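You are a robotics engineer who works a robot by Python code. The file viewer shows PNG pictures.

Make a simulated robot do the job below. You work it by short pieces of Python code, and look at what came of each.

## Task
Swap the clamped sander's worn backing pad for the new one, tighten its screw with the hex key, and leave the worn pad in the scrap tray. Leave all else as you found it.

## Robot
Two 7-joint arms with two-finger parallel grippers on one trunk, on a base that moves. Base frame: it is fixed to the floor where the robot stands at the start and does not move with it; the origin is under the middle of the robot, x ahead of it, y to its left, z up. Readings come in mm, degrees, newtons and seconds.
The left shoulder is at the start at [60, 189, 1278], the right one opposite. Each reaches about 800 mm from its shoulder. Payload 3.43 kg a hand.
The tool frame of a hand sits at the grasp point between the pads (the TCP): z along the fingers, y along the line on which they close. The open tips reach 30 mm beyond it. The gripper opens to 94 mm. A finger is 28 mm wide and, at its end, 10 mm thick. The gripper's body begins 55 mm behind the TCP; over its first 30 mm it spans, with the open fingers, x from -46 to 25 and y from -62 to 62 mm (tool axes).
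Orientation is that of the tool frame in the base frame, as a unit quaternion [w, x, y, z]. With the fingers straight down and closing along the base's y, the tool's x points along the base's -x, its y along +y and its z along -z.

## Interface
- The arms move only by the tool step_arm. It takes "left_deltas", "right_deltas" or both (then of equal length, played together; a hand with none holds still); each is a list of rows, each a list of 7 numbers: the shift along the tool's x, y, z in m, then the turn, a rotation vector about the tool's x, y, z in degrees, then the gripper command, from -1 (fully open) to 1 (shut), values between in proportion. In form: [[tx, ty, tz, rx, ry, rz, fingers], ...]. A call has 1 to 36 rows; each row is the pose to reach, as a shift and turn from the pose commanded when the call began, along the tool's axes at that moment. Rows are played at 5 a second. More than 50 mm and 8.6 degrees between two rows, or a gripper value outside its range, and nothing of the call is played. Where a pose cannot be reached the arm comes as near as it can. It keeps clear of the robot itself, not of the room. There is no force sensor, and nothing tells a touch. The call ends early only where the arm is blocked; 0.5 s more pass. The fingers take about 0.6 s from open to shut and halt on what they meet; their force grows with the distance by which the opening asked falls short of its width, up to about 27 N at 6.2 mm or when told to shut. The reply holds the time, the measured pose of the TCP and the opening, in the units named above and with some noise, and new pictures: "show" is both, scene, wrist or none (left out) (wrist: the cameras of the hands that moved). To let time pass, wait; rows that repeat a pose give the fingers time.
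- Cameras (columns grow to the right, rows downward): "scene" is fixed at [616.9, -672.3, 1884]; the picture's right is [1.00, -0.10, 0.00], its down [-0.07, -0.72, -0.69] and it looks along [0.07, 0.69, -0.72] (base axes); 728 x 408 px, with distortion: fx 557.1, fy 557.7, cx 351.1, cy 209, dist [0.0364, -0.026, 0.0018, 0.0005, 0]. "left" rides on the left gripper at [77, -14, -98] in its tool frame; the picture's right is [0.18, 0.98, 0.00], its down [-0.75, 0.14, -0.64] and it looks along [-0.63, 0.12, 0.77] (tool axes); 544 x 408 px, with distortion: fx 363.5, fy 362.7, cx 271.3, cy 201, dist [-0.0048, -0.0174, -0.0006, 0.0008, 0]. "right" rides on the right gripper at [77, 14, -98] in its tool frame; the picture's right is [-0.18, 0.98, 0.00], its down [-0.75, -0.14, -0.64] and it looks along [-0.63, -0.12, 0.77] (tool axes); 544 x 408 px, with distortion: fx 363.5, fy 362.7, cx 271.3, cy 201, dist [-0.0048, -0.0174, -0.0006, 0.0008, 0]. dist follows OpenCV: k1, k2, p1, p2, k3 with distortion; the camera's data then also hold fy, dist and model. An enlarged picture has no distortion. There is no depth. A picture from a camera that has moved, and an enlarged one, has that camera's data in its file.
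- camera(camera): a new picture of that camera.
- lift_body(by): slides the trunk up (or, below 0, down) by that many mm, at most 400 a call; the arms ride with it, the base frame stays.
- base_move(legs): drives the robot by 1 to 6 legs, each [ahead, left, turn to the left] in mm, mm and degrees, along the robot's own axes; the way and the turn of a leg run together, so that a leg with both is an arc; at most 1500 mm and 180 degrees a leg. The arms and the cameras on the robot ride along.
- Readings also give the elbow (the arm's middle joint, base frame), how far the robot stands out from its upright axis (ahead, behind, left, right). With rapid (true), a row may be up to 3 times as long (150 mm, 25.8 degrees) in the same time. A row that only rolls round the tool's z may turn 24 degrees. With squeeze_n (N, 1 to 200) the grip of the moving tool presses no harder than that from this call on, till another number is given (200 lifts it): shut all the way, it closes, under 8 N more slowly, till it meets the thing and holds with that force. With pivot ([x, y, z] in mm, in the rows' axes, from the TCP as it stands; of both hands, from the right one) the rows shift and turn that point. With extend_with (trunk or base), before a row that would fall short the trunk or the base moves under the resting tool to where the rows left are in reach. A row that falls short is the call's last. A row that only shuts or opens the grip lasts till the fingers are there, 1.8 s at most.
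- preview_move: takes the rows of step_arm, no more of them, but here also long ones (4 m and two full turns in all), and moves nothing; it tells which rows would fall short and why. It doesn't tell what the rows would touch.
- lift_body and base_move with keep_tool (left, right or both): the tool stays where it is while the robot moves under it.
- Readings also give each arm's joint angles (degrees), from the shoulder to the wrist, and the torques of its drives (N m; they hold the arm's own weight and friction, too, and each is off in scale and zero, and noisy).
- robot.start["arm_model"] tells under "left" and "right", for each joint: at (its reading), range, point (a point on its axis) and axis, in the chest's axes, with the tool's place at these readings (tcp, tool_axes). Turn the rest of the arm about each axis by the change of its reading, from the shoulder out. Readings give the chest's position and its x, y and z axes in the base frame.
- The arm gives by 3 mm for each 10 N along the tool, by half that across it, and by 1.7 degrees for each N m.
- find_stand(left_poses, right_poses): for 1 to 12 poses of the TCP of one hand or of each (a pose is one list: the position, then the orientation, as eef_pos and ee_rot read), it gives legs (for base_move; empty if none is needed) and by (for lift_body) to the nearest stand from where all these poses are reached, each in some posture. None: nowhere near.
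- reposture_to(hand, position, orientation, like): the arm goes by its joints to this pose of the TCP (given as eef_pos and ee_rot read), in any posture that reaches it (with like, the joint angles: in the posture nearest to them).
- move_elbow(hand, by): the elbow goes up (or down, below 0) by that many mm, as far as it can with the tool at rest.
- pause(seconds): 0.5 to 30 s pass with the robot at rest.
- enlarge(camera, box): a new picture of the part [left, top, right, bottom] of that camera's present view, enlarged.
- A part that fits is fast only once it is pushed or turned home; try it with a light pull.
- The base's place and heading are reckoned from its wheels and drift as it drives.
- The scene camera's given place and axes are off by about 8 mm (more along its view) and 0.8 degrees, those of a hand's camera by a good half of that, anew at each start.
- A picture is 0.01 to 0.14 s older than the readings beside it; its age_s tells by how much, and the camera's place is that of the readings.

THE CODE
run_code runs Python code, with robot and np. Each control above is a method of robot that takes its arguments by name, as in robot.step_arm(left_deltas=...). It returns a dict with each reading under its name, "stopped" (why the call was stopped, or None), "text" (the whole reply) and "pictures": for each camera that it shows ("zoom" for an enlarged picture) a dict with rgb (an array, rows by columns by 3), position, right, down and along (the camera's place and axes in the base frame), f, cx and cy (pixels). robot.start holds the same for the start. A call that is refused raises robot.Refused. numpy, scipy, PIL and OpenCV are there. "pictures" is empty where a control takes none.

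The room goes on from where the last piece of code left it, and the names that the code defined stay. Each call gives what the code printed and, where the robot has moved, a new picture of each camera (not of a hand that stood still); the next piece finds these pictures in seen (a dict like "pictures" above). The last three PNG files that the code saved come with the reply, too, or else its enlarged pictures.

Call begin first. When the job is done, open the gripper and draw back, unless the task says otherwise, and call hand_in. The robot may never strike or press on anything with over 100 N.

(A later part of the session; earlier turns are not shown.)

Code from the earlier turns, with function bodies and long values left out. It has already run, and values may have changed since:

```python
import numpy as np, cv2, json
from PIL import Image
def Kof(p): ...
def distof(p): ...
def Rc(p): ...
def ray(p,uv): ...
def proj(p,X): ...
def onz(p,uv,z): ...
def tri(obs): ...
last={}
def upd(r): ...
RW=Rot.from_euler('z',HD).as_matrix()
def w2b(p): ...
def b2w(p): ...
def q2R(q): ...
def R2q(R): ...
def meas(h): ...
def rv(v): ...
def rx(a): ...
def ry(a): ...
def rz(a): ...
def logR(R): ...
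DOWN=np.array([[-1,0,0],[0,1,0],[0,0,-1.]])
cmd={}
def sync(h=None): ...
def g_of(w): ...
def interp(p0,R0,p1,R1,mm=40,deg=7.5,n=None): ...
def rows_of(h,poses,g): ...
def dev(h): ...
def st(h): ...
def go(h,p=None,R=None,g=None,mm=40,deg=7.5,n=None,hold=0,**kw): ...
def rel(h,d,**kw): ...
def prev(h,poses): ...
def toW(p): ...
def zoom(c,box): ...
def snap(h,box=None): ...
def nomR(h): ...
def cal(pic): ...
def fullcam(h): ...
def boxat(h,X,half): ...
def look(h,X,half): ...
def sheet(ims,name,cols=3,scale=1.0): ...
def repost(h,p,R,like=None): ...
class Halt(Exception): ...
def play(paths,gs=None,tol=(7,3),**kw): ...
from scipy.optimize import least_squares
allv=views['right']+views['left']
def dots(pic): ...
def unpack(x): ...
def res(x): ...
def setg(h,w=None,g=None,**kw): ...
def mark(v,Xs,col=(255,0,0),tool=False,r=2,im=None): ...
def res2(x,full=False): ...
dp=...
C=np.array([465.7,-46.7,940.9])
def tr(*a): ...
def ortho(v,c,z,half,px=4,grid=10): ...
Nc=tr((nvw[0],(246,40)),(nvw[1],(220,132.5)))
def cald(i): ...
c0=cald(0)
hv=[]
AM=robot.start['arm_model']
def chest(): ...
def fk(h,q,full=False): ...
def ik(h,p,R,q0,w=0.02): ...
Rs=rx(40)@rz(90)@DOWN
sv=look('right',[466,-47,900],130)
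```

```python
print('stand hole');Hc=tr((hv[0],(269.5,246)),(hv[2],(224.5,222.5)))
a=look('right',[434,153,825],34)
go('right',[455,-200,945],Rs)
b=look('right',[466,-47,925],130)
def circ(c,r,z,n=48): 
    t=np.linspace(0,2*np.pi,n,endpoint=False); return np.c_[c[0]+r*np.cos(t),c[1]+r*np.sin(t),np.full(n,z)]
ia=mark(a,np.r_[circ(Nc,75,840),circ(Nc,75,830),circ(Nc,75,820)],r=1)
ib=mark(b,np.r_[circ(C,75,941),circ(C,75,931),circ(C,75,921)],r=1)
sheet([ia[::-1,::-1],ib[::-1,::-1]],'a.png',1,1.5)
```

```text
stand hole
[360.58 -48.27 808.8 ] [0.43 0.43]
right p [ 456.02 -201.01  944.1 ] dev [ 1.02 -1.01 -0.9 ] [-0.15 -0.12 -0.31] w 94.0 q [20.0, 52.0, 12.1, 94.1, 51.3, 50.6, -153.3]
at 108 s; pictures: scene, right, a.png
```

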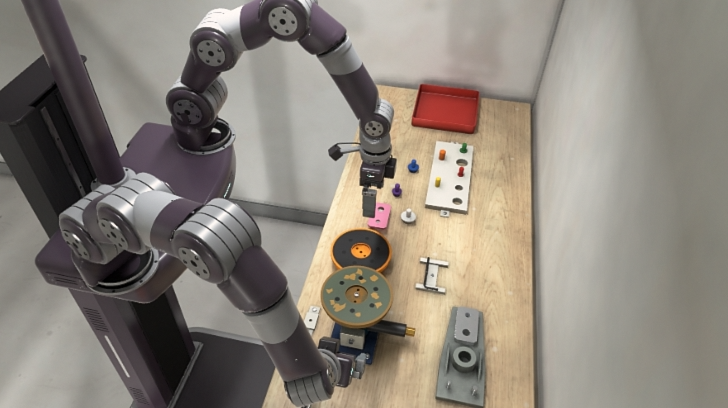

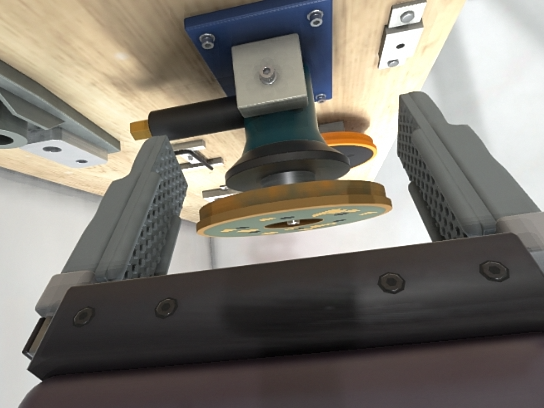

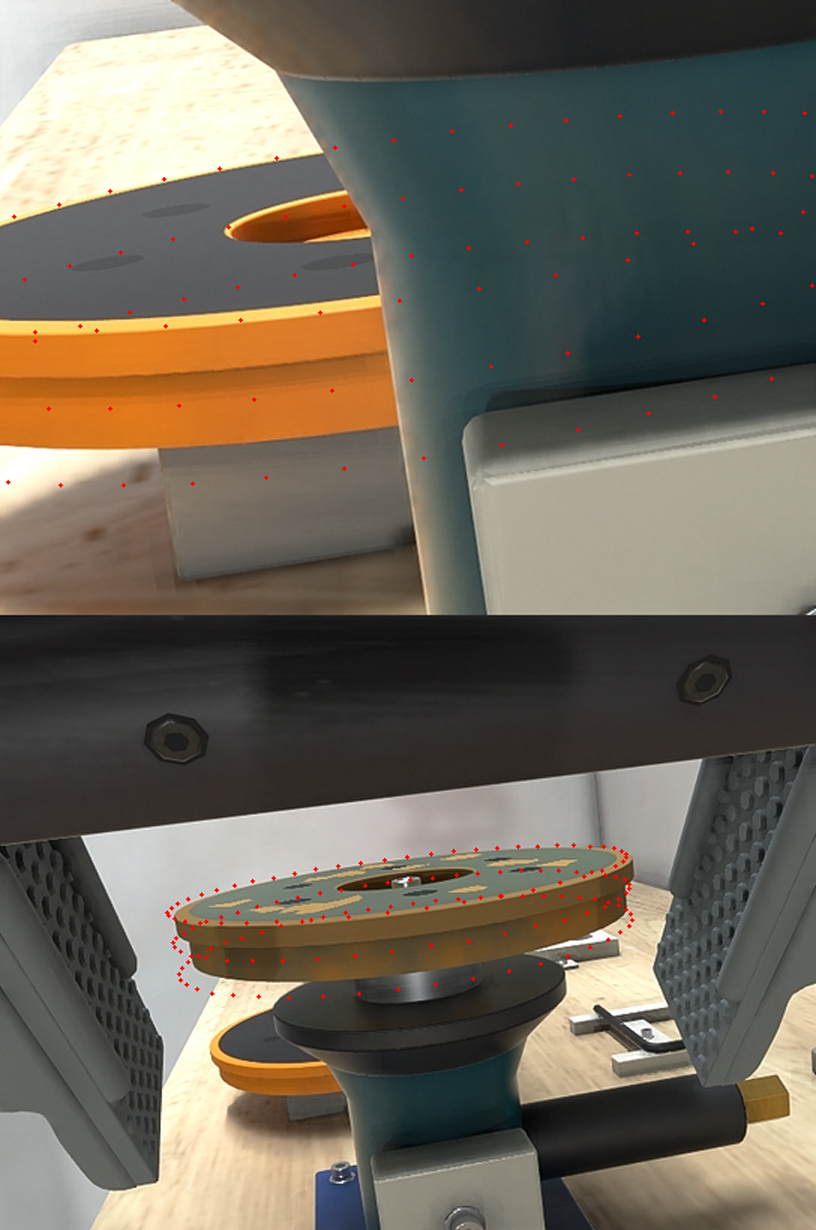

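```python
go('right',[450,-220,990],Rs); go('right',[420,-240,1020],rz(90)@DOWN)
def fine(h,p,R=None,tol=0.35,n=4,quiet=False,**kw):
    p=np.array(p,float); R=cmd[h][1] if R is None else R
    for i in range(n):
        pm,Rm=meas(h); e=p-pm; w=logR(R@Rm.T)
        if i and np.linalg.norm(e)<tol and np.linalg.norm(w)<0.3: break
        go(h,cmd[h][0]+e,rv(w)@cmd[h][1],quiet=True,hold=1,**kw)
    pm,Rm=meas(h); cmd[h]=(pm,Rm)
    if not quiet: print(h,'at',pm,'err',pm-p,logR(Rm@R.T),'w',last[h+'_grip_width'],'q',last[h+'_joint angles'])
K0=np.array([599.3,99.5,812.]); KR0=rz(0.8)@np.array([[0,1,0],[1,0,0],[0,0,-1.]]).T   # columns L,S,N
def keypts(K,KR,step=6):
    a=[K+KR[:,0]*s for s in np.r_[np.arange(8,93,step),93]]+[K+KR[:,1]*s for s in np.r_[np.arange(8,34.5,step),34.5]]
    return np.array(a)
sync('left')
pk=K0+KR0[:,0]*64+[0,0,24.5]
go('left',pk+[0,0,80],KR0,g=g_of(16))
fine('left',pk+[0,0,25],KR0)
v=look('left',pk+[0,0,-20],80)
Image.fromarray(mark(v,keypts(K0,KR0))).save('a.png')
```

```text
right p [ 449.81 -220.42  989.9 ] dev [-0.19 -0.42 -0.1 ] [-0.16 -0.07 -0.46] w 94.0 q [22.6, 46.0, 10.4, 96.8, 46.6, 54.8, -149.6]
right p [ 421.26 -240.54 1021.1 ] dev [ 1.26 -0.54  1.1 ] [-0.17 -0.44 -0.26] w 94.0 q [8.0, 28.7, 9.2, 113.9, -0.2, 27.6, -97.6]
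left p [599.07 163.92 917.9 ] dev [0.66 0.43 1.4 ] [-0.07 -0.09  0.08] w 16.0 q [-2.6, 66.6, 8.5, 56.0, 0.1, 48.6, -86.5]
left at [597.43 163.47 861.6 ] err [-0.98 -0.02  0.1 ] [-0.19  0.13 -0.4 ] w 16.0 q [-2.6, 74.7, 8.6, 50.6, 0.1, 46.0, -87.0]
at 117 s; pictures: scene, right, left, a.png
```

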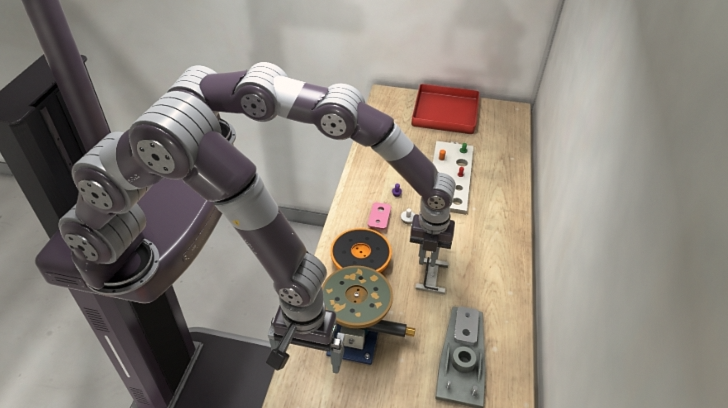

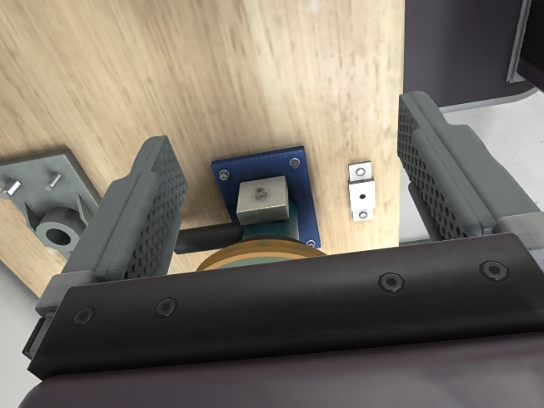

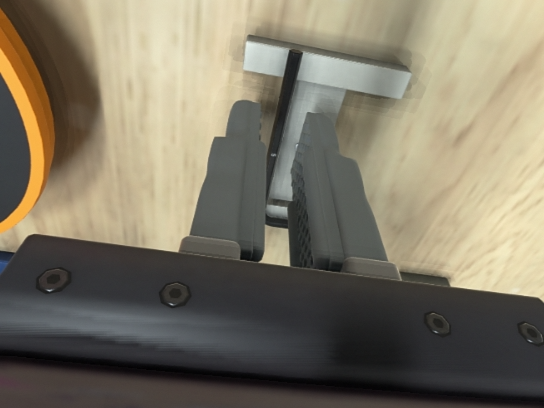

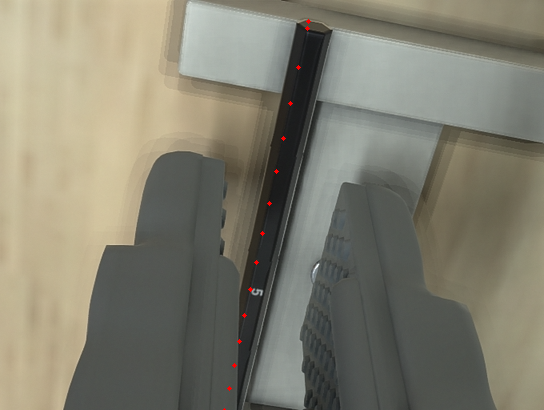

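```python
p0=meas('left')[0]; R0_=meas('left')[1]
for d in [(0,0,0),(0,0,0),(0.4,0,0),(0.4,0,0),(0.4,0,0),(0.4,0,0),(-0.4,0,0),(-0.4,0,0),(0,0.4,0),(0,0.4,0),(0,0.4,0),(0,-0.4,0),(0,-0.4,0),(0,-.4,0),(0,0,-1),(0,0,-1),(0,0,-1),(0,0,1)]:
    rel('left',d,quiet=True); a=meas('left')[0]-p0
    upd(robot.pause(seconds=0.5))
    print(cmd['left'][0]-p0,a,meas('left')[0]-p0,logR(meas('left')[1]@R0_.T),last['chest position'],last['t'])
```

```text
[-0.19  0.25  0.1 ] [-1.23 -0.73 -0.9 ] [-1.17 -0.61 -0.9 ] [0. 0. 0.] [278.3, 190.4, 1204.9] 117.3
[-0.19  0.25  0.1 ] [-1.26 -0.64 -0.9 ] [-1.26 -0.64 -0.9 ] [0. 0. 0.] [278.3, 190.4, 1204.9] 118.1
[0.21 0.25 0.1 ] [-1.26 -0.64 -0.9 ] [-1.17 -0.61 -0.9 ] [0. 0. 0.] [278.3, 190.4, 1204.9] 118.9
[0.61 0.25 0.1 ] [ 1.23 -0.22  0.1 ] [ 1.2  -0.12  0.2 ] [0. 0. 0.] [278.4, 190.4, 1204.9] 120.1
[1.01 0.25 0.1 ] [ 1.17 -0.03  0.2 ] [ 1.17 -0.03  0.2 ] [0. 0. 0.] [278.3, 190.4, 1204.9] 120.8
[1.41 0.25 0.1 ] [ 1.2  -0.12  0.2 ] [ 1.2  -0.12  0.2 ] [-0.07 -0.09  0.  ] [278.3, 190.4, 1204.9] 121.6
[1.01 0.25 0.1 ] [ 1.17 -0.03  0.2 ] [ 1.2  -0.12  0.2 ] [0. 0. 0.] [278.3, 190.4, 1204.9] 122.4
[0.61 0.25 0.1 ] [ 1.2  -0.12  0.2 ] [ 1.2  -0.12  0.2 ] [0. 0. 0.] [278.3, 190.4, 1204.9] 123.2
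[0.61 0.65 0.1 ] [ 1.2  -0.12  0.2 ] [ 1.2  -0.12  0.2 ] [-0.07 -0.09  0.  ] [278.3, 190.4, 1204.9] 124.0
[0.61 1.05 0.1 ] [1.1  1.43 0.1 ] [1.1  1.43 0.1 ] [0. 0. 0.] [278.3, 190.4, 1204.9] 125.0
[0.61 1.45 0.1 ] [1.03 1.93 0.  ] [1.03 1.93 0.1 ] [0. 0. 0.] [278.3, 190.4, 1204.9] 126.0
[0.61 1.05 0.1 ] [1.1  1.74 0.  ] [1.16 1.55 0.  ] [0. 0. 0.] [278.3, 190.4, 1204.9] 127.0
[0.61 0.65 0.1 ] [ 0.89 -1.39 -0.7 ] [ 0.99 -1.36 -0.7 ] [0. 0. 0.] [278.4, 190.4, 1204.9] 128.0
[0.61 0.25 0.1 ] [ 1.02 -1.77 -0.8 ] [ 1.02 -1.77 -0.8 ] [0. 0. 0.] [278.3, 190.4, 1204.9] 129.1
[ 0.61  0.25 -0.9 ] [-0.16 -0.48 -1.3 ] [-0.12 -0.57 -1.3 ] [0. 0. 0.] [278.4, 190.4, 1204.9] 130.3
[ 0.61  0.25 -1.9 ] [-0.85 -1.55 -2.5 ] [-0.75 -1.52 -2.3 ] [0. 0. 0.] [278.3, 190.4, 1204.9] 131.2
[ 0.61  0.25 -2.9 ] [-0.19 -0.38 -2.8 ] [-0.19 -0.38 -2.6 ] [0. 0. 0.] [278.3, 190.4, 1204.9] 132.2
[ 0.61  0.25 -1.9 ] [ 0.   -0.63 -2.8 ] [-0.06 -0.13 -2.9 ] [0. 0. 0.] [278.3, 190.4, 1204.9] 133.4
at 133 s; pictures: scene
```

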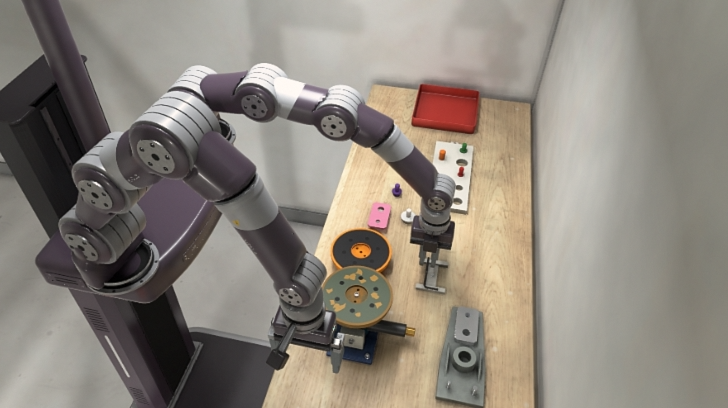

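```python
box=boxat('left',[605,186,810],40)
def gray(v): return cv2.cvtColor(v['rgb'],cv2.COLOR_RGB2GRAY).astype(np.float32)
v0=snap('left',box); u0=proj(cal(v0),[598,191,812])[0]; X0_=onz(cal(v0),u0,812)
def track(v0,u0,v,half=45):
    a=gray(v0);b=gray(v); x,y=int(round(u0[0])),int(round(u0[1]))
    t=a[max(0,y-half):y+half,x-half:x+half]; m=cv2.matchTemplate(b,t,cv2.TM_CCOEFF_NORMED); _,mx,_,(i,j)=cv2.minMaxLoc(m)
    return np.array([i-(x-half),j-max(0,y-half)])+u0
p0=v0['tp']; cb=cmd['left'][0].copy()
for d in [(0,0.5,0)]*5+[(0,-0.5,0)]*5+[(0.5,0,0)]*4+[(-0.5,0,0)]*4:
    rel('left',d,quiet=True); v=snap('left',box); u=track(v0,u0,v)
    print(cmd['left'][0]-cb,v['tp']-p0,'apparent shift of the fixed point',(onz(cal(v),u,812)-X0_)[:2],last['left_joint angles'],last['left_joint torques'][:2])
```

```text
[0.  0.5 0. ] [ 0.7  -0.82  0.5 ] apparent shift of the fixed point [ 0.82 -1.57] [-2.5, 75.5, 8.4, 49.9, 0.1, 46.2, -87.1] [0.86, -17.62]
[0. 1. 0.] [ 0.7  -0.82  0.5 ] apparent shift of the fixed point [ 0.82 -1.57] [-2.5, 75.5, 8.4, 49.9, 0.1, 46.2, -87.1] [1.04, -17.64]
[0.  1.5 0. ] [-0.86  0.66 -0.3 ] apparent shift of the fixed point [-0.71 -0.34] [-2.5, 75.5, 8.4, 49.9, 0.1, 46.2, -87.1] [0.91, -17.54]
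[0. 2. 0.] [-0.92  1.17 -0.3 ] apparent shift of the fixed point [-0.71 -0.44] [-2.4, 75.5, 8.4, 50.0, 0.1, 46.2, -87.2] [1.03, -17.52]
[0.  2.5 0. ] [-1.02  1.13 -0.4 ] apparent shift of the fixed point [-0.81 -0.44] [-2.4, 75.5, 8.4, 50.0, 0.1, 46.2, -87.2] [1.0, -17.65]
[0. 2. 0.] [-0.92  1.17 -0.4 ] apparent shift of the fixed point [-0.72 -0.4 ] [-2.4, 75.5, 8.4, 50.0, 0.1, 46.2, -87.2] [0.89, -17.55]
[0.  1.5 0. ] [-1.02  1.13 -0.4 ] apparent shift of the fixed point [-0.81 -0.44] [-2.4, 75.5, 8.4, 50.0, 0.1, 46.2, -87.2] [1.04, -17.61]
[0. 1. 0.] [-0.73  0.6   0.1 ] apparent shift of the fixed point [-0.81 -0.36] [-2.5, 75.5, 8.4, 49.9, 0.1, 46.3, -87.1] [0.91, -17.64]
[0.  0.5 0. ] [ 0.66 -0.09  0.2 ] apparent shift of the fixed point [ 0.51 -0.72] [-2.5, 75.5, 8.3, 49.8, 0.1, 46.3, -87.1] [0.98, -17.55]
[0. 0. 0.] [ 0.79 -0.47  0.1 ] apparent shift of the fixed point [ 0.45 -0.65] [-2.6, 75.6, 8.3, 49.8, 0.1, 46.3, -87.0] [0.94, -17.53]
[0.5 0.  0. ] [ 0.79 -0.47  0.2 ] apparent shift of the fixed point [ 0.46 -0.68] [-2.6, 75.6, 8.3, 49.8, 0.1, 46.4, -87.0] [0.97, -17.63]
[1. 0. 0.] [ 0.79 -0.47  0.1 ] apparent shift of the fixed point [ 0.45 -0.65] [-2.6, 75.6, 8.3, 49.8, 0.1, 46.4, -87.0] [1.09, -17.63]
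[1.5 0.  0. ] [ 2.22 -0.31  0.3 ] apparent shift of the fixed point [ 0.82 -0.37] [-2.6, 76.0, 8.0, 49.3, 0.1, 46.7, -87.0] [0.9, -17.54]
[2. 0. 0.] [ 2.12 -0.34  0.3 ] apparent shift of the fixed point [ 0.73 -0.4 ] [-2.6, 76.0, 8.1, 49.3, 0.1, 46.7, -87.0] [0.95, -17.6]
[1.5 0.  0. ] [ 2.12 -0.34  0.3 ] apparent shift of the fixed point [ 0.75 -0.47] [-2.6, 76.0, 8.1, 49.3, 0.1, 46.7, -87.0] [1.1, -17.63]
[1. 0. 0.] [ 2.12 -0.34  0.3 ] apparent shift of the fixed point [ 0.73 -0.4 ] [-2.6, 76.0, 8.0, 49.3, 0.1, 46.7, -87.0] [0.89, -17.72]
[0.5 0.  0. ] [ 0.2  -1.52 -0.3 ] apparent shift of the fixed point [-0.23 -1.73] [-2.5, 75.7, 8.3, 49.7, 0.1, 46.4, -87.0] [1.0, -17.65]
[0. 0. 0.] [ 0.2  -1.52 -0.3 ] apparent shift of the fixed point [-0.23 -1.73] [-2.5, 75.7, 8.3, 49.7, 0.1, 46.4, -87.0] [0.95, -17.58]
at 149 s; pictures: scene, 268_zoom.png, 271_zoom.png, 274_zoom.png
```

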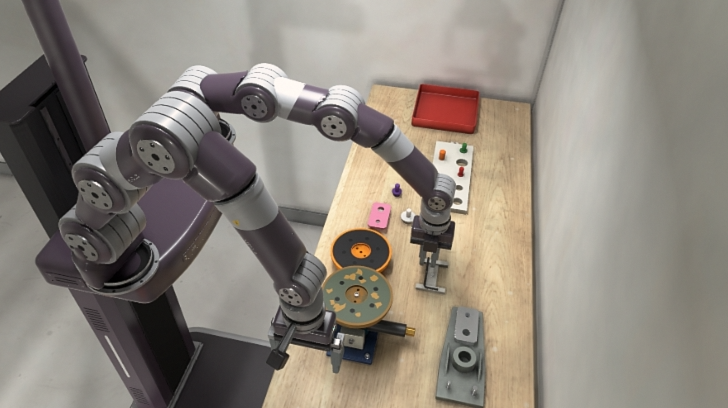

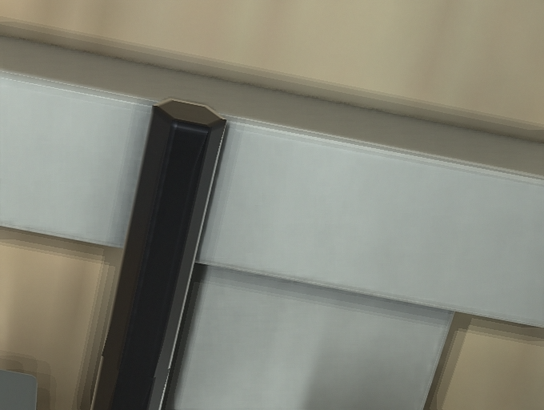

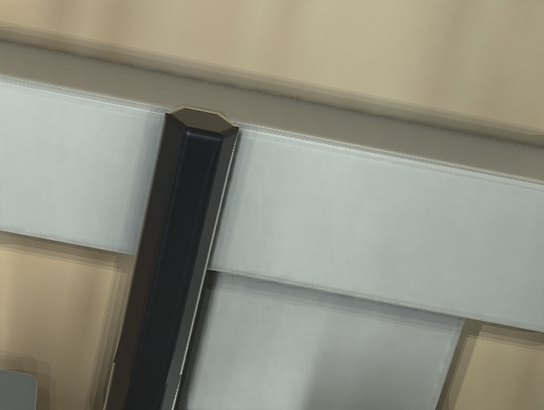

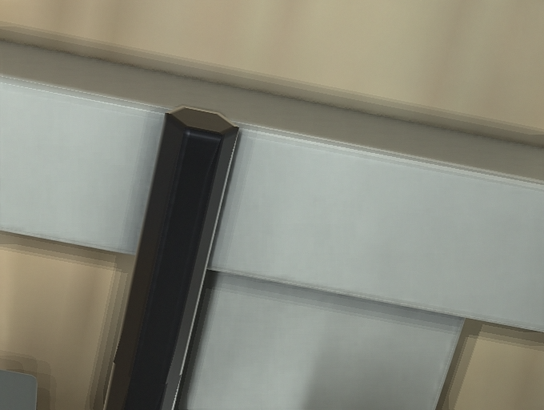

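```python
def intool(v,X): return (np.array(X)-v['tp'])@v['tR']
E=onz(cal(v),(202,119),812); print('end',E,intool(v,E),'cmd',cmd['left'][0],v['tp'])
et=intool(v,E)
d=v['tR']@np.array([et[0]-29,et[1],0]); print(d)
zerr=np.mean([0.5,0.5,-.3,-.3,-.4,-.4,.1,.2,.1,.3,-.3])+p0[2]
print('z now',zerr)
rel('left',[d[0],d[1],-12],mm=10)
rel('left',[0,0,836.8-(zerr-12)],mm=6)
v=look('left',pk+[0,5,-20],70)
Image.fromarray(mark(v,keypts(K0,KR0))).save('a.png')
```

```text
end [598.08 190.36 812.  ] [28.85  0.62 46.24] cmd [598.23 163.47 859.6 ] [597.85 161.61 858.3 ]
[ 0.62 -0.15 -0.  ]
z now 858.6
left p [598.98 161.68 847.  ] dev [ 0.13 -1.65 -0.6 ] [ 0.07  0.09 -0.  ] w 16.0 q [-2.6, 78.0, 7.8, 47.8, 0.1, 46.4, -87.0]
left p [598.41 162.75 837.8 ] dev [-0.44 -0.58  0.  ] [ 0.07  0.09 -0.  ] w 16.0 q [-2.6, 79.9, 7.5, 46.4, 0.1, 46.3, -87.0]
at 152 s; pictures: scene, left, a.png
```

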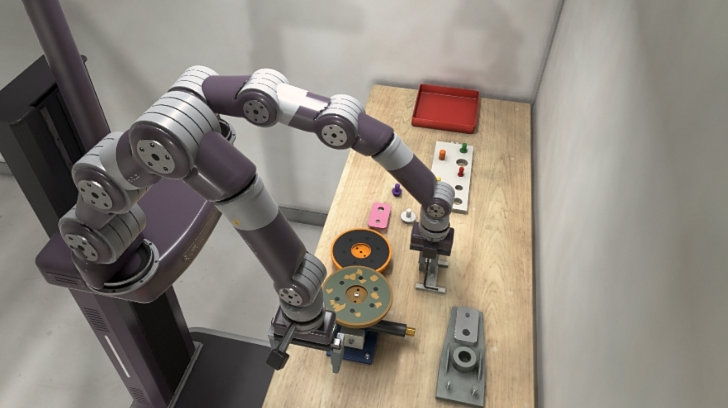

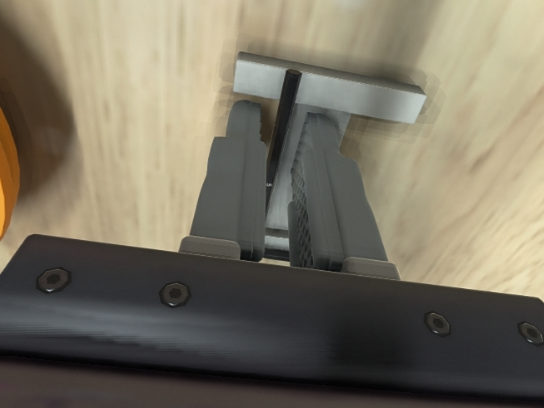

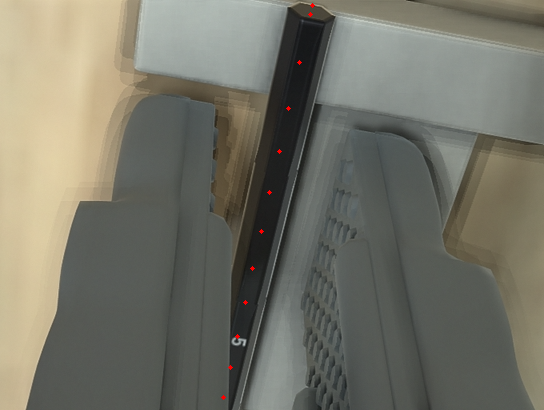

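```python
rel('left',[0,0,-0.8]); setg('left',9); setg('left',g=1)
a=look('left',pk+[0,10,-20],70)
grabpose=(cmd['left'][0].copy(),cmd['left'][1].copy())
rel('left',[0,0,10],mm=4); rel('left',[0,0,50],mm=20)
b=snap('left',[200,40,400,190])
c=zoom('scene',[390,220,470,300])
sheet([a,b,c],'a.png',2)
```

```text
left p [599.46 162.47 837.7 ] dev [ 0.6  -0.86  0.7 ] [ 0.07  0.09 -0.  ] w 16.0 q [-2.6, 80.1, 7.5, 46.2, 0.1, 46.3, -87.0]
left p [599.77 162.16 837.7 ] dev [ 0.92 -1.17  0.7 ] [ 0.23  0.12 -0.  ] w 8.2 q [-2.6, 80.2, 7.3, 46.0, 0.1, 46.5, -87.0]
left p [599.83 162.6  837.6 ] dev [ 0.98 -0.73  0.6 ] [0.13 0.19 0.07] w 4.5 q [-2.6, 80.3, 7.3, 45.9, 0.0, 46.6, -87.0]
left p [597.94 161.64 846.5 ] dev [-0.91 -1.69 -0.5 ] [0.13 0.19 0.07] w 4.5 q [-2.6, 78.2, 7.8, 47.6, 0.1, 46.6, -87.0]
left p [598.47 162.88 897.3 ] dev [-0.38 -0.45  0.3 ] [0.13 0.19 0.07] w 4.5 q [-2.6, 69.5, 8.9, 53.6, 0.1, 48.1, -87.0]
at 157 s; pictures: scene, left, a.png
```

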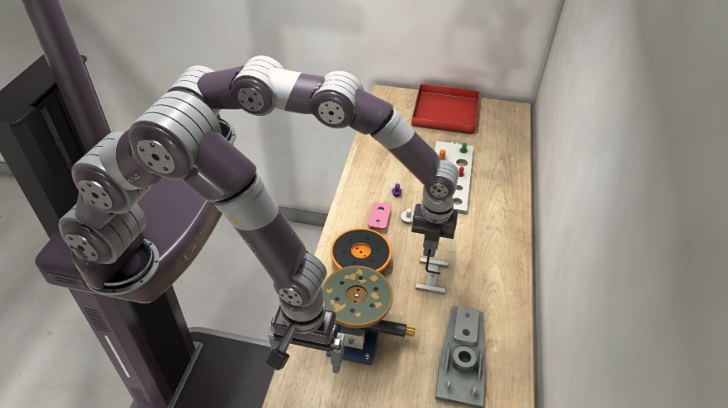

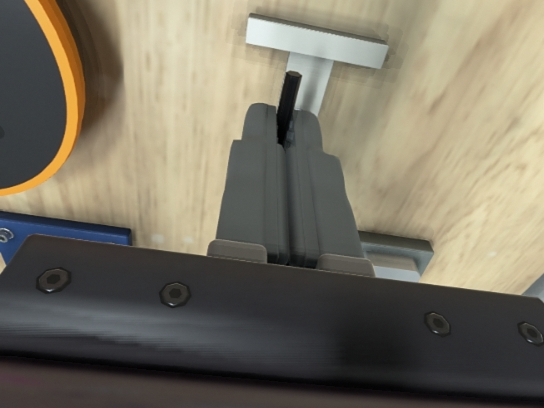

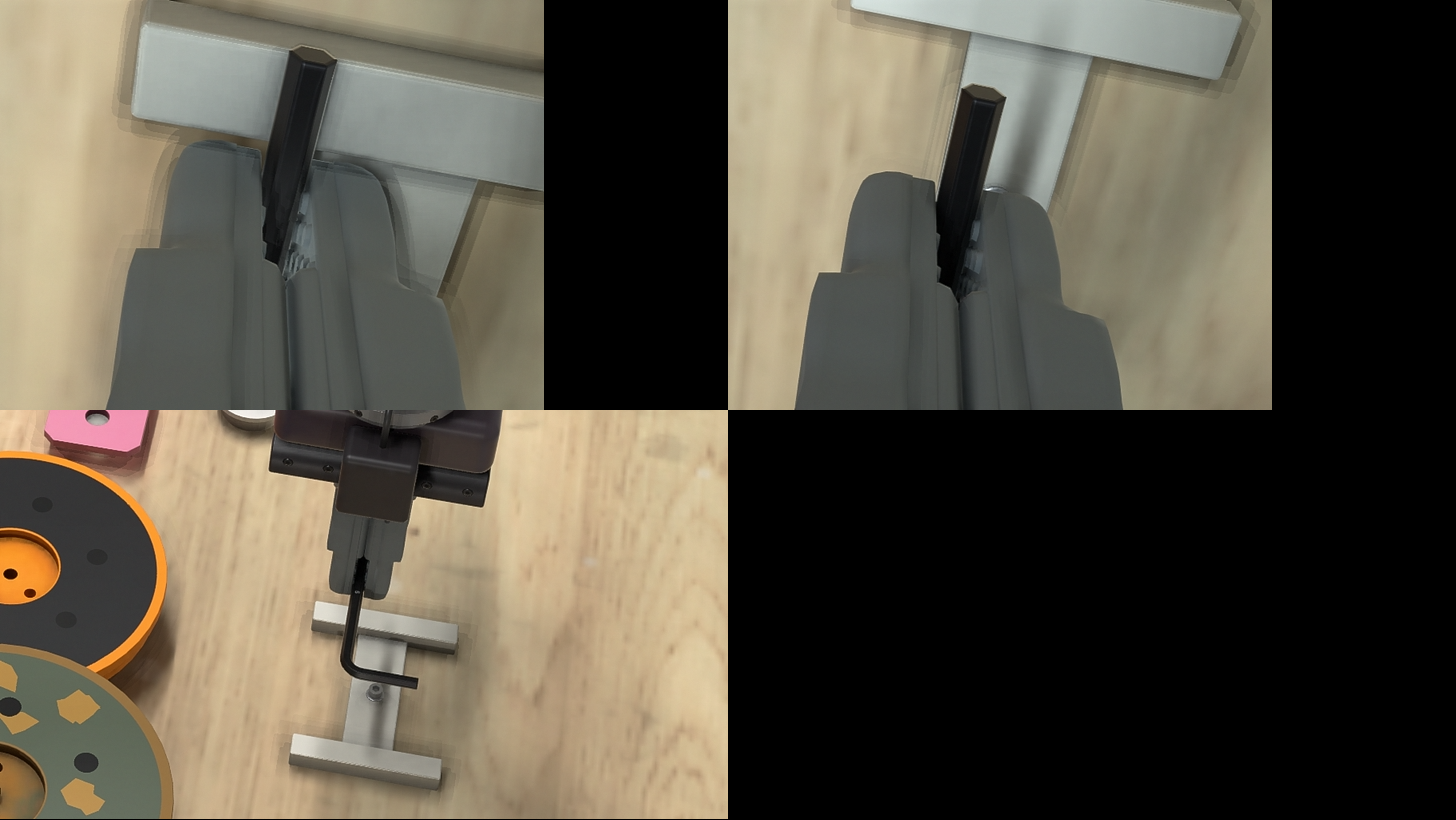

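```python
KinL=np.array([-64,0,25.]); KinR=np.array([9,0,11.])
KH=np.array([520,40,1040.]); KRH=rz(26.5)@np.array([[0,1,0],[1,0,0],[0,0,-1.]]).T
RR=np.array([-KRH[:,0],KRH[:,2],KRH[:,1]]).T; print(np.linalg.det(RR))
pR=KH-RR@KinR; pL=KH-KRH@KinL
print(pR,pL)
for back,up in((0,0),(70,0),(70,50)):
    q,e=ik('right',pR-RR[:,2]*back+[0,0,up],RR,[-26,15,15,125,0,-60,-90]); print(q,e)
print(ik('left',pL,KRH,last['left_joint angles']))
go('right',[420,-200,1090],rz(100)@DOWN,g=g_of(40))
r=repost('right',pR-RR[:,2]*70+[0,0,50],RR,like=q)
```

```text
1.0
[ 506.14   43.15 1040.  ] [ 491.44   97.28 1065.  ]
[-28.8   48.04  29.22 106.68   2.21 -93.99 -89.89] 0.011097192386538774
[ -29.48   42.5    39.65  114.16    3.01 -106.33  -89.2 ] 0.013315395324336907
[ -29.49   32.24   37.37  121.69    2.95 -101.34  -89.47] 0.011839037323138738
(array([-11.74,  30.96,  13.11,  89.37,   0.01,  46.49, -51.68]), 0.01385435116257594)
right p [ 419.99 -199.69 1089.  ] dev [-0.01  0.31 -1.  ] [-0.53 -0.22 -0.22] w 40.4 q [1.3, 20.6, 5.0, 114.7, -0.8, 39.2, -100.8]
right p [ 444.05   13.38 1089.9 ] dev [0. 0. 0.] [0. 0. 0.] w 40.4 q [-29.5, 30.4, 41.2, 119.1, 3.2, -100.4, -89.4]
at 161 s; pictures: scene, right
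```

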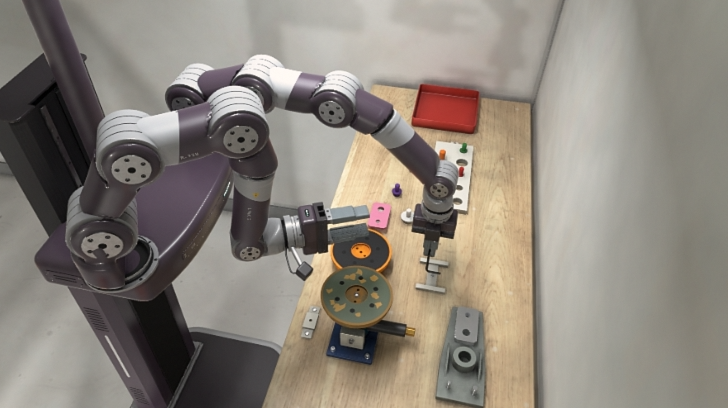

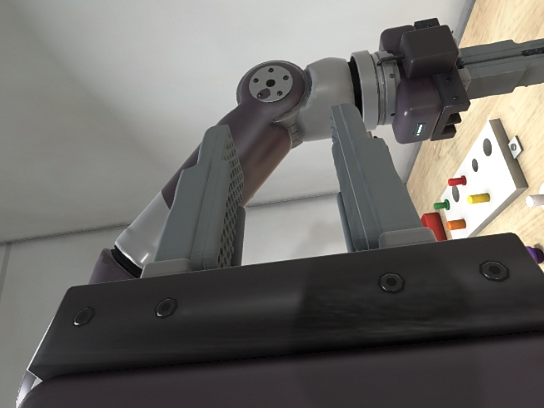

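```python
go('right',pR-RR[:,2]*70,RR)
go('left',[540,170,980],KR0); go('left',[500,160,1065],KRH); go('left',pL,KRH,mm=25)
def keyL():
    p,R=meas('left'); return p+R@KinL,R
a=snap('right'); K,KR=keyL()
b=look('right',K,70)
c=zoom('scene',[300,130,460,270])
sheet([mark(b,keypts(K,KR)),c],'a.png',1)
```

```text
right p [ 443.85    9.29 1040.6 ] dev [ 0.36 -2.62  0.6 ] [ 0.19 -0.17  0.23] w 40.4 q [-28.5, 40.2, 44.9, 110.7, 1.7, -106.0, -89.6]
left p [538.62 168.48 980.9 ] dev [-1.38 -1.52  0.9 ] [-0.09  0.07  0.08] w 4.5 q [-2.3, 45.4, 16.4, 76.4, 0.1, 41.7, -86.8]
left p [ 498.22  158.4  1065.6 ] dev [-1.78 -1.6   0.6 ] [ 0.02 -0.26 -0.1 ] w 4.5 q [-3.8, 29.4, 16.5, 88.1, 0.1, 45.6, -59.8]
left p [ 490.85   95.94 1066.1 ] dev [-0.59 -1.34  1.1 ] [ 0.02 -0.26 -0.1 ] w 4.5 q [-12.1, 29.5, 16.5, 87.7, 0.0, 45.9, -51.4]
at 167 s; pictures: scene, right, left, a.png
```

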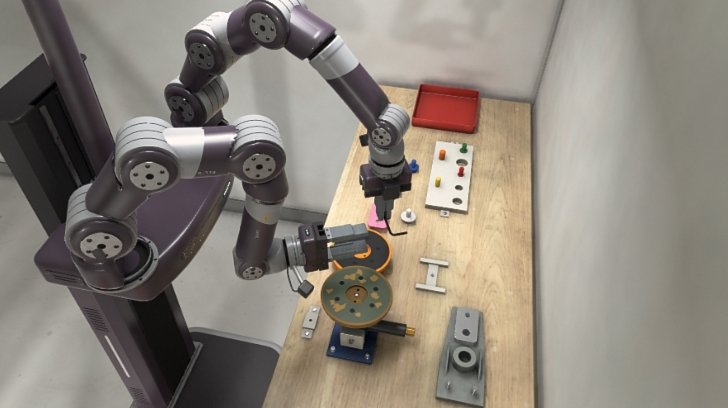

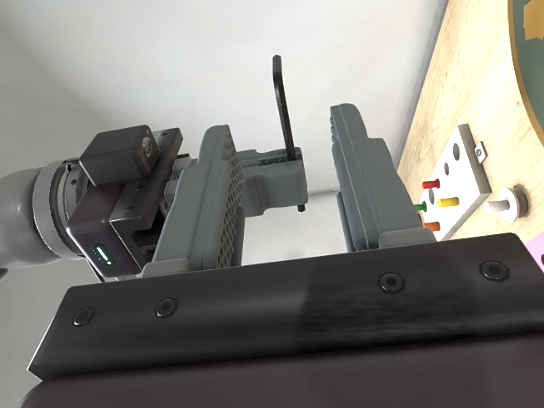

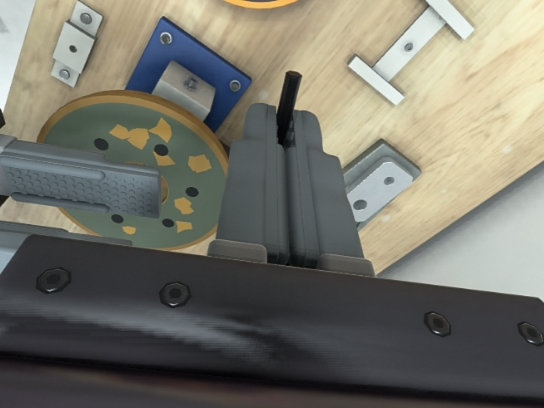

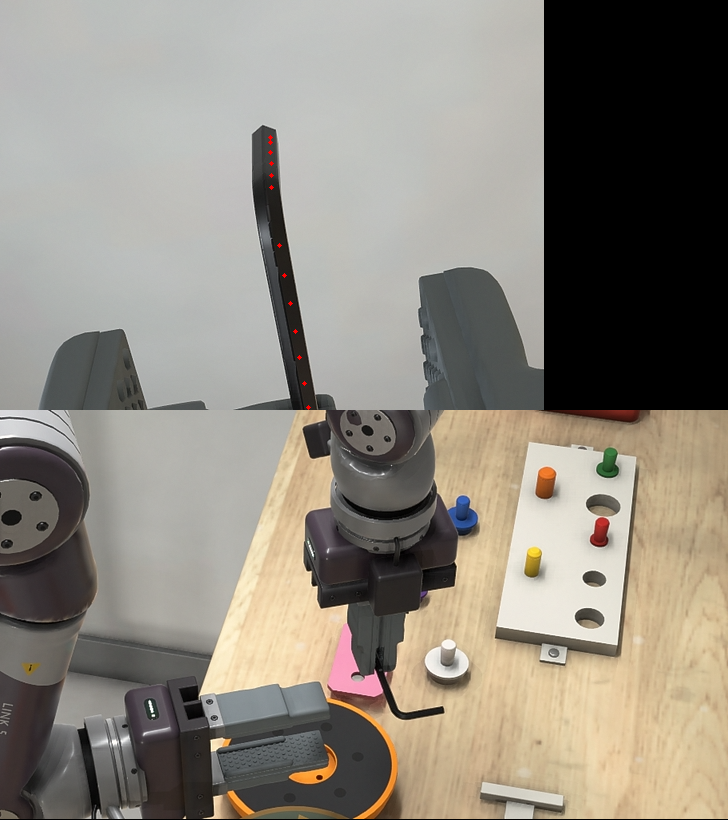

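```python
prev('right',[(pR,RR)])
go('right',pR-RR[:,2]*30+[0,0,1],RR,g=g_of(24),mm=20)
go('right',pR+[0,0,1],RR,mm=10)
K,KR=keyL(); b=look('right',K,60)
print('corner in right tool',intool(b,K))
c=zoom('scene',[350,180,430,250])
sheet([mark(b,keypts(K,KR)),c],'a.png',1)
```

```text
every row is in reach
right p [ 480.42   26.95 1042.6 ] dev [ 1.13 -2.81  1.6 ] [ 0.15 -0.5   0.29] w 24.4 q [-28.1, 42.0, 40.7, 105.3, 1.2, -98.6, -90.0]
right p [ 506.09   41.55 1041.6 ] dev [-0.05 -1.59  0.6 ] [ 0.15 -0.5   0.29] w 24.4 q [-28.2, 44.1, 37.8, 100.8, 1.3, -93.2, -90.1]
corner in right tool [ 8.48  0.66 11.  ]
at 170 s; pictures: scene, right, a.png
```

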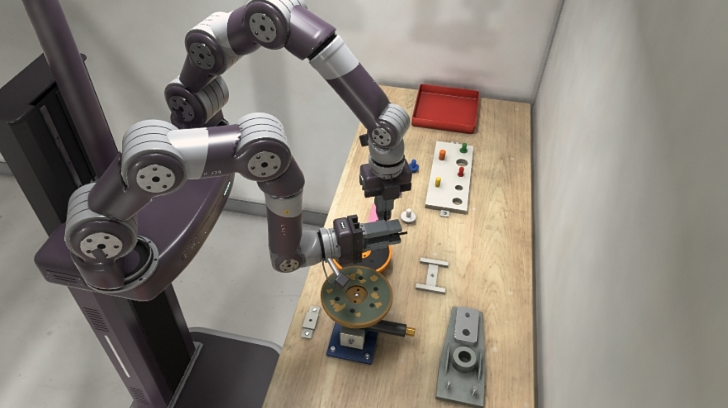

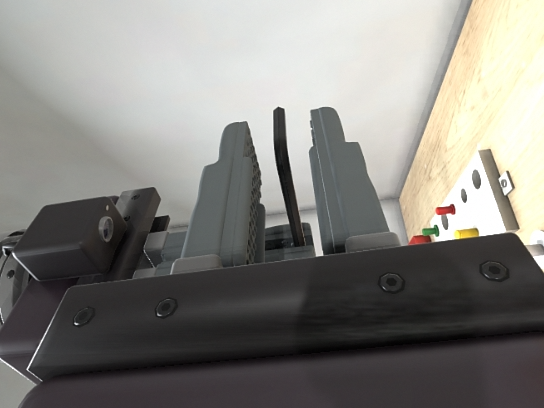

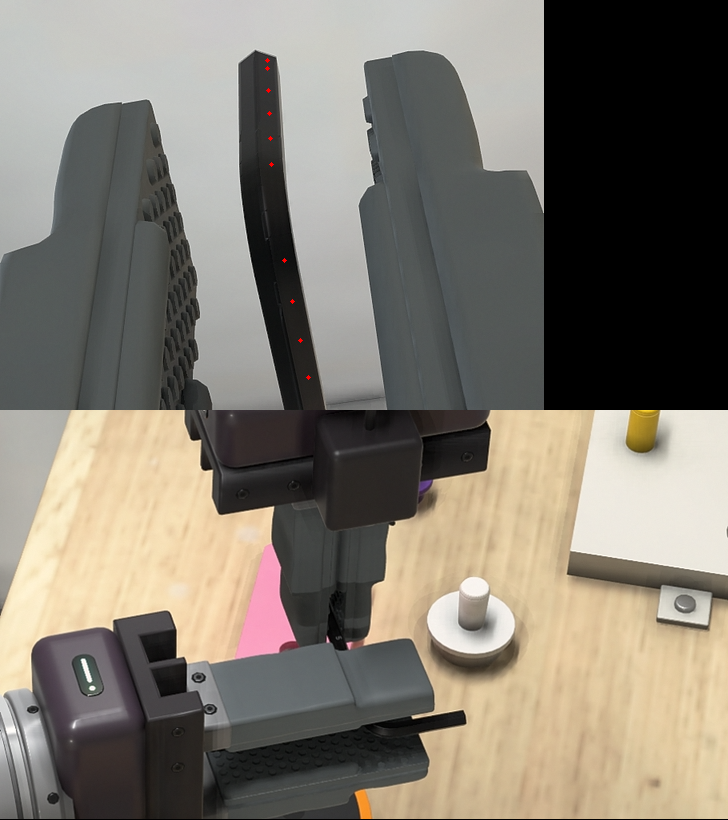

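```python
rel('right',-RR[:,0]*2+[0,0,0.3],mm=10)
setg('right',12); setg('right',g=1)
b=look('right',K,60)
setg('left',20)
hand_L=(cmd['left'][0].copy(),cmd['left'][1].copy()); hand_R=(cmd['right'][0].copy(),cmd['right'][1].copy())
rel('left',[0,0,15],mm=8); rel('left',KRH[:,0]*70+[0,0,0],mm=25)
b2=look('right',K,60)
# view from the left camera
setg('left',94)
c=snap('left')
sheet([b,b2,c],'a.png',2)
```

```text
right p [ 504.44   43.32 1041.3 ] dev [-0.81 -1.62  0.  ] [ 0.21 -0.35  0.29] w 24.4 q [-28.5, 43.9, 37.8, 101.0, 1.6, -93.2, -90.1]
right p [ 504.5    43.44 1041.4 ] dev [-0.74 -1.49  0.1 ] [ 0.21 -0.35  0.29] w 12.1 q [-28.5, 43.8, 37.8, 101.0, 1.6, -93.1, -90.1]
right p [ 504.57   43.57 1041.3 ] dev [-0.68 -1.37  0.  ] [-0.   -0.44  0.29] w 4.4 q [-28.5, 43.8, 37.7, 101.0, 1.6, -93.1, -90.1]
left p [ 490.66   95.56 1065.5 ] dev [-0.78 -1.72  0.5 ] [-0.15 -0.06 -0.1 ] w 19.5 q [-12.1, 29.6, 16.6, 87.6, 0.1, 46.0, -51.5]
left p [ 490.28   97.64 1080.7 ] dev [-1.17  0.37  0.7 ] [-0.04 -0.11 -0.1 ] w 19.5 q [-12.1, 28.3, 15.7, 87.6, 0.1, 48.1, -51.5]
left p [ 459.95  158.85 1079.8 ] dev [-0.26 -1.07 -0.2 ] [-0.19 -0.17 -0.1 ] w 19.5 q [-4.1, 20.9, 19.0, 96.7, 0.3, 43.0, -59.7]
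left p [ 460.42  159.01 1079.9 ] dev [ 0.21 -0.91 -0.1 ] [-0.26 -0.02 -0.26] w 94.0 q [-4.1, 21.1, 18.9, 96.5, 0.2, 43.4, -59.7]
at 177 s; pictures: scene, right, left, a.png
```

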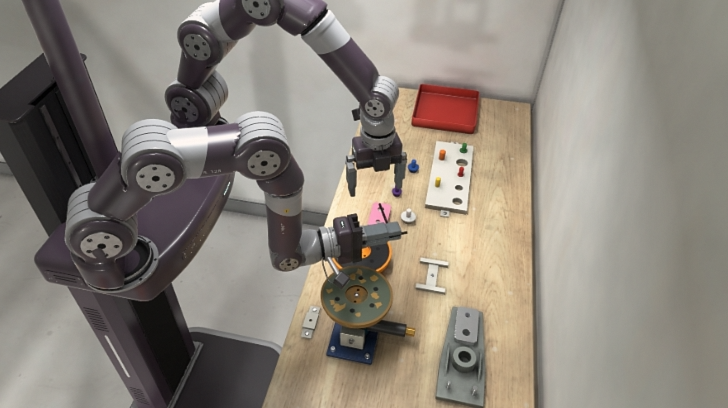

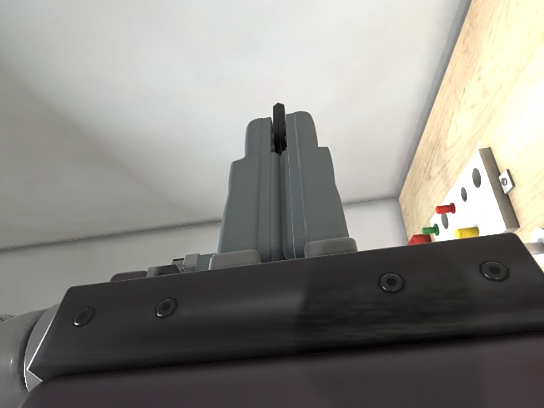

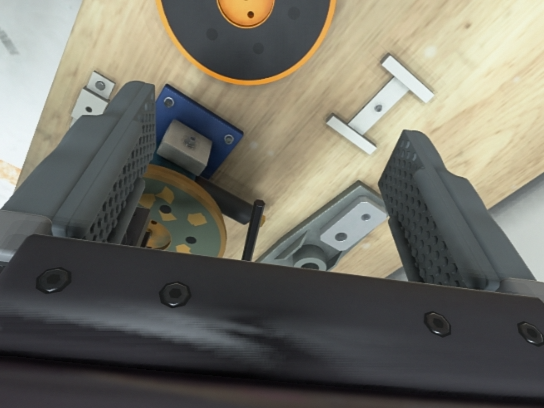

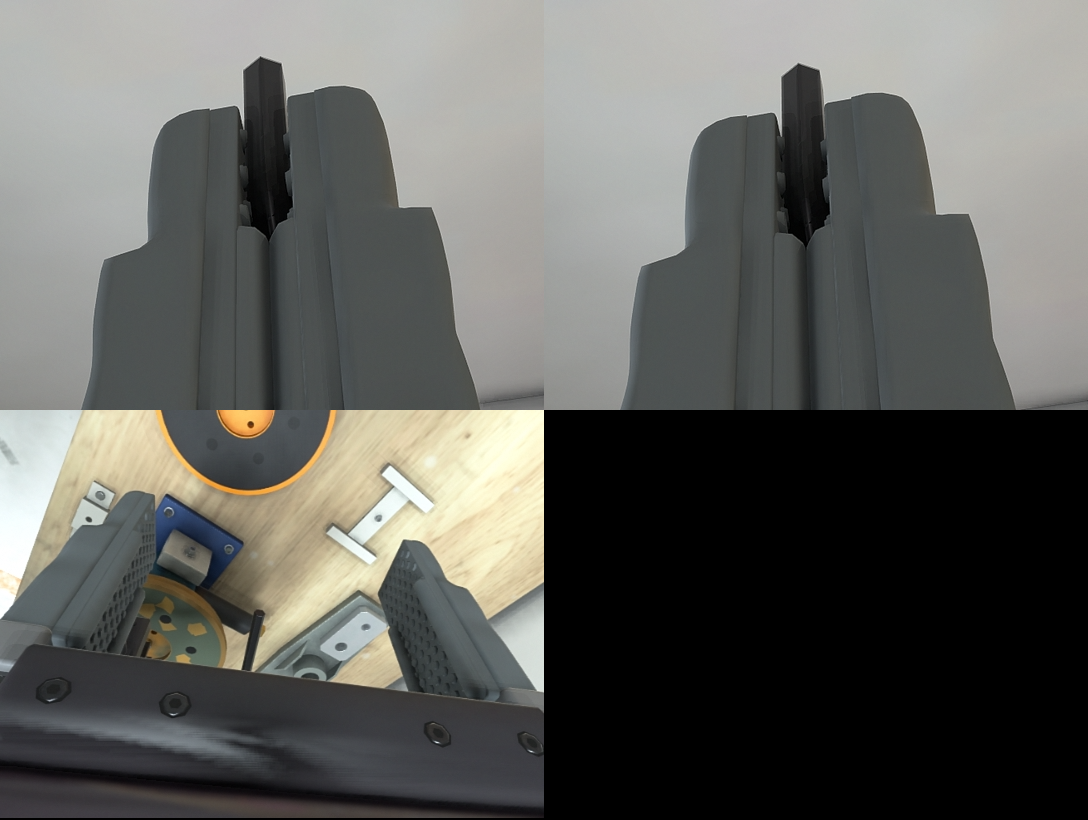

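```python
rel('left',[-20,90,-20])
go('right',[450,-60,1090],rz(-8)@RR)
r=repost('right',[440,-130,1070],rz(100)@DOWN,like=[-10,25,12,108,0,38,-90])
def side(az,tilt=0):
    z=np.array([np.cos(np.radians(az)),np.sin(np.radians(az)),0]); y=np.array([0,0,-1.]); return np.array([np.cross(y,z),y,z]).T
for az in(-40,-50,-60,-70,-80):
    Rl=side(az)
    for rad,z in((81,933),(130,933),(130,1000)):
        p=np.r_[C[:2],z]-Rl[:,2]*rad
        print(az,rad,z,p,ik('left',p,Rl,[0,50,35,105,40,-100,-90]))
```

```text
left p [ 438.95  249.29 1059.8 ] dev [-1.26 -0.63 -0.2 ] [-0.26 -0.02 -0.26] w 94.0 q [9.3, 19.6, 21.7, 100.2, 0.4, 38.5, -73.2]
right p [ 449.84  -60.79 1091.8 ] dev [-0.16 -0.79  1.8 ] [ 0.29 -0.14  0.43] w 4.4 q [-17.8, 28.1, 45.7, 120.8, -1.2, -104.8, -90.3]
Traceback (most recent call last):
  File "code33", line 4, in <module>
    r=repost('right',[440,-130,1070],rz(100)@DOWN,like=[-10,25,12,108,0,38,-90])
  File "code10", line 8, in repost
    r=upd(robot.reposture_to(**a));
          ~~~~~~~~~~~~~~~~~~^^^^^
Refused: it found no way there; nothing moved
at 179 s; pictures: scene, right, left
```

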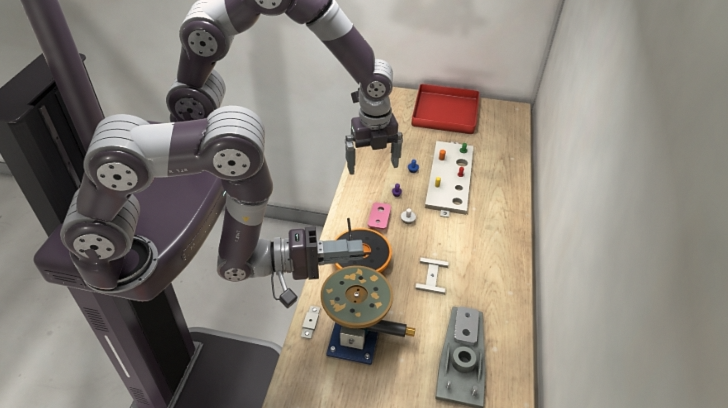

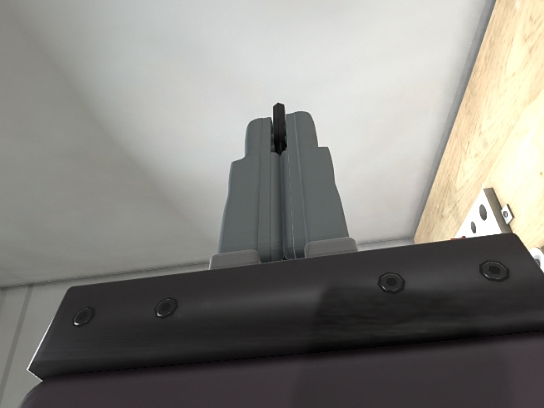

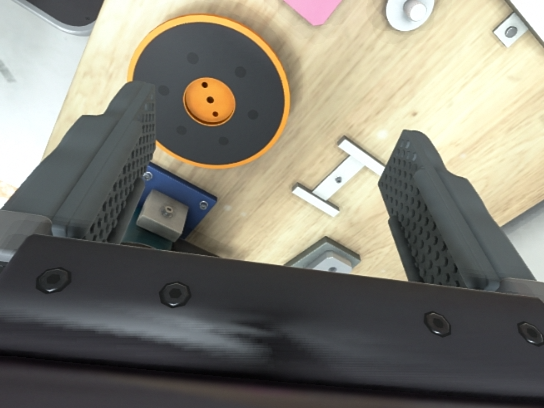

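```python
def shoulder(h): return fk(h,last[h+'_joint angles'],True)[2][1]
sh=shoulder('right'); p=cmd['right'][0]; az=np.degrees(np.arctan2(p[1]-sh[1],p[0]-sh[0])); print(sh,az)
Rv=rz(90+az)@DOWN
prev('right',[(p+[0,0,-20],Rv)])
go('right',p+[0,0,-20],Rv,deg=6)
def side(az,tilt=0):
    z=np.array([np.cos(np.radians(az)),np.sin(np.radians(az)),0]); y=np.array([0,0,-1.]); return np.array([np.cross(y,z),y,z]).T
for az in(-40,-50,-60,-70,-80):
    Rl=side(az)
    for rad,z in((81,933),(130,933),(130,1000)):
        p=np.r_[C[:2],z]-Rl[:,2]*rad
        print(az,rad,z,p,ik('left',p,Rl,[0,50,35,105,40,-100,-90]))
```

```text
[  61.57 -189.21 1209.25] 18.400035217981717
every row is in reach
right p [ 450.06  -61.45 1070.3 ] dev [ 0.06 -1.45  0.3 ] [-0.05 -0.62  0.14] w 4.4 q [-18.5, 31.2, 3.4, 104.3, -0.3, 40.6, -90.0]
-40 81 933 [403.65   5.37 933.  ] (array([ -89.23,  112.87,   -5.88,  146.  ,   83.31, -114.  , -171.  ]), 192.2789615074236)
-40 130 933 [366.11  36.86 933.  ] (array([-128.  ,  143.14,  -12.11,  144.64,   88.95,  -92.09, -171.  ]), 129.01390574924955)
-40 130 1000 [ 366.11   36.86 1000.  ] (array([ -95.72,  105.83,   14.82,  146.  ,   90.01, -114.  , -171.  ]), 143.46037671592615)
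-50 81 933 [413.63  15.35 933.  ] (array([-128.  ,  147.81,  -11.79,  141.52,   90.33,  -95.62, -171.  ]), 180.8874785332478)
-50 130 933 [382.14  52.89 933.  ] (array([-128.  ,  149.77,  -10.92,  139.58,   90.75,  -96.3 , -171.  ]), 133.197134004454)
-50 130 1000 [ 382.14   52.89 1000.  ] (array([-128.  ,  116.72,   45.07,  120.57,   91.34,  -96.06, -167.61]), 133.1529589509044)
-60 81 933 [425.2   23.45 933.  ] (array([-128.  ,  144.54,    4.54,  129.8 ,   91.49,  -99.47, -171.  ]), 189.4325312893829)
-60 130 933 [400.7   65.88 933.  ] (array([-128.  ,  140.21,   20.83,  117.84,   91.73, -100.95, -170.99]), 144.97822496415657)
-60 130 1000 [ 400.7    65.88 1000.  ] (array([-128.  ,  121.7 ,   51.94,  111.27,   92.89, -100.71, -164.87]), 144.95575531099792)
-70 81 933 [438.    29.42 933.  ] (array([-128.  ,  139.71,   22.8 ,  116.27,   92.12, -103.45, -171.  ]), 202.6579293871826)
-70 130 933 [421.24  75.46 933.  ] (array([-128.  ,  139.71,   34.19,  104.82,   92.4 , -105.27, -171.  ]), 162.80993199591032)
-70 130 1000 [ 421.24   75.46 1000.  ] (array([-128.  ,  132.19,   49.08,  107.81,   95.16, -104.59, -160.31]), 162.78698871758039)
-80 81 933 [451.63  33.07 933.  ] (array([   5.58,  136.9 ,  -25.  ,    3.  ,  -94.47, -107.74, -171.  ]), 140.76754527706854)
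-80 130 933 [443.13  81.33 933.  ] (array([   7.64,   32.85,   94.  ,    3.  , -117.91,  -76.46, -171.  ]), 171.85273701598993)
-80 130 1000 [ 443.13   81.33 1000.  ] (array([-128.  ,  139.88,   47.97,  103.25,   97.16, -107.91, -157.81]), 185.6768842387741)
at 183 s; pictures: scene, right
```

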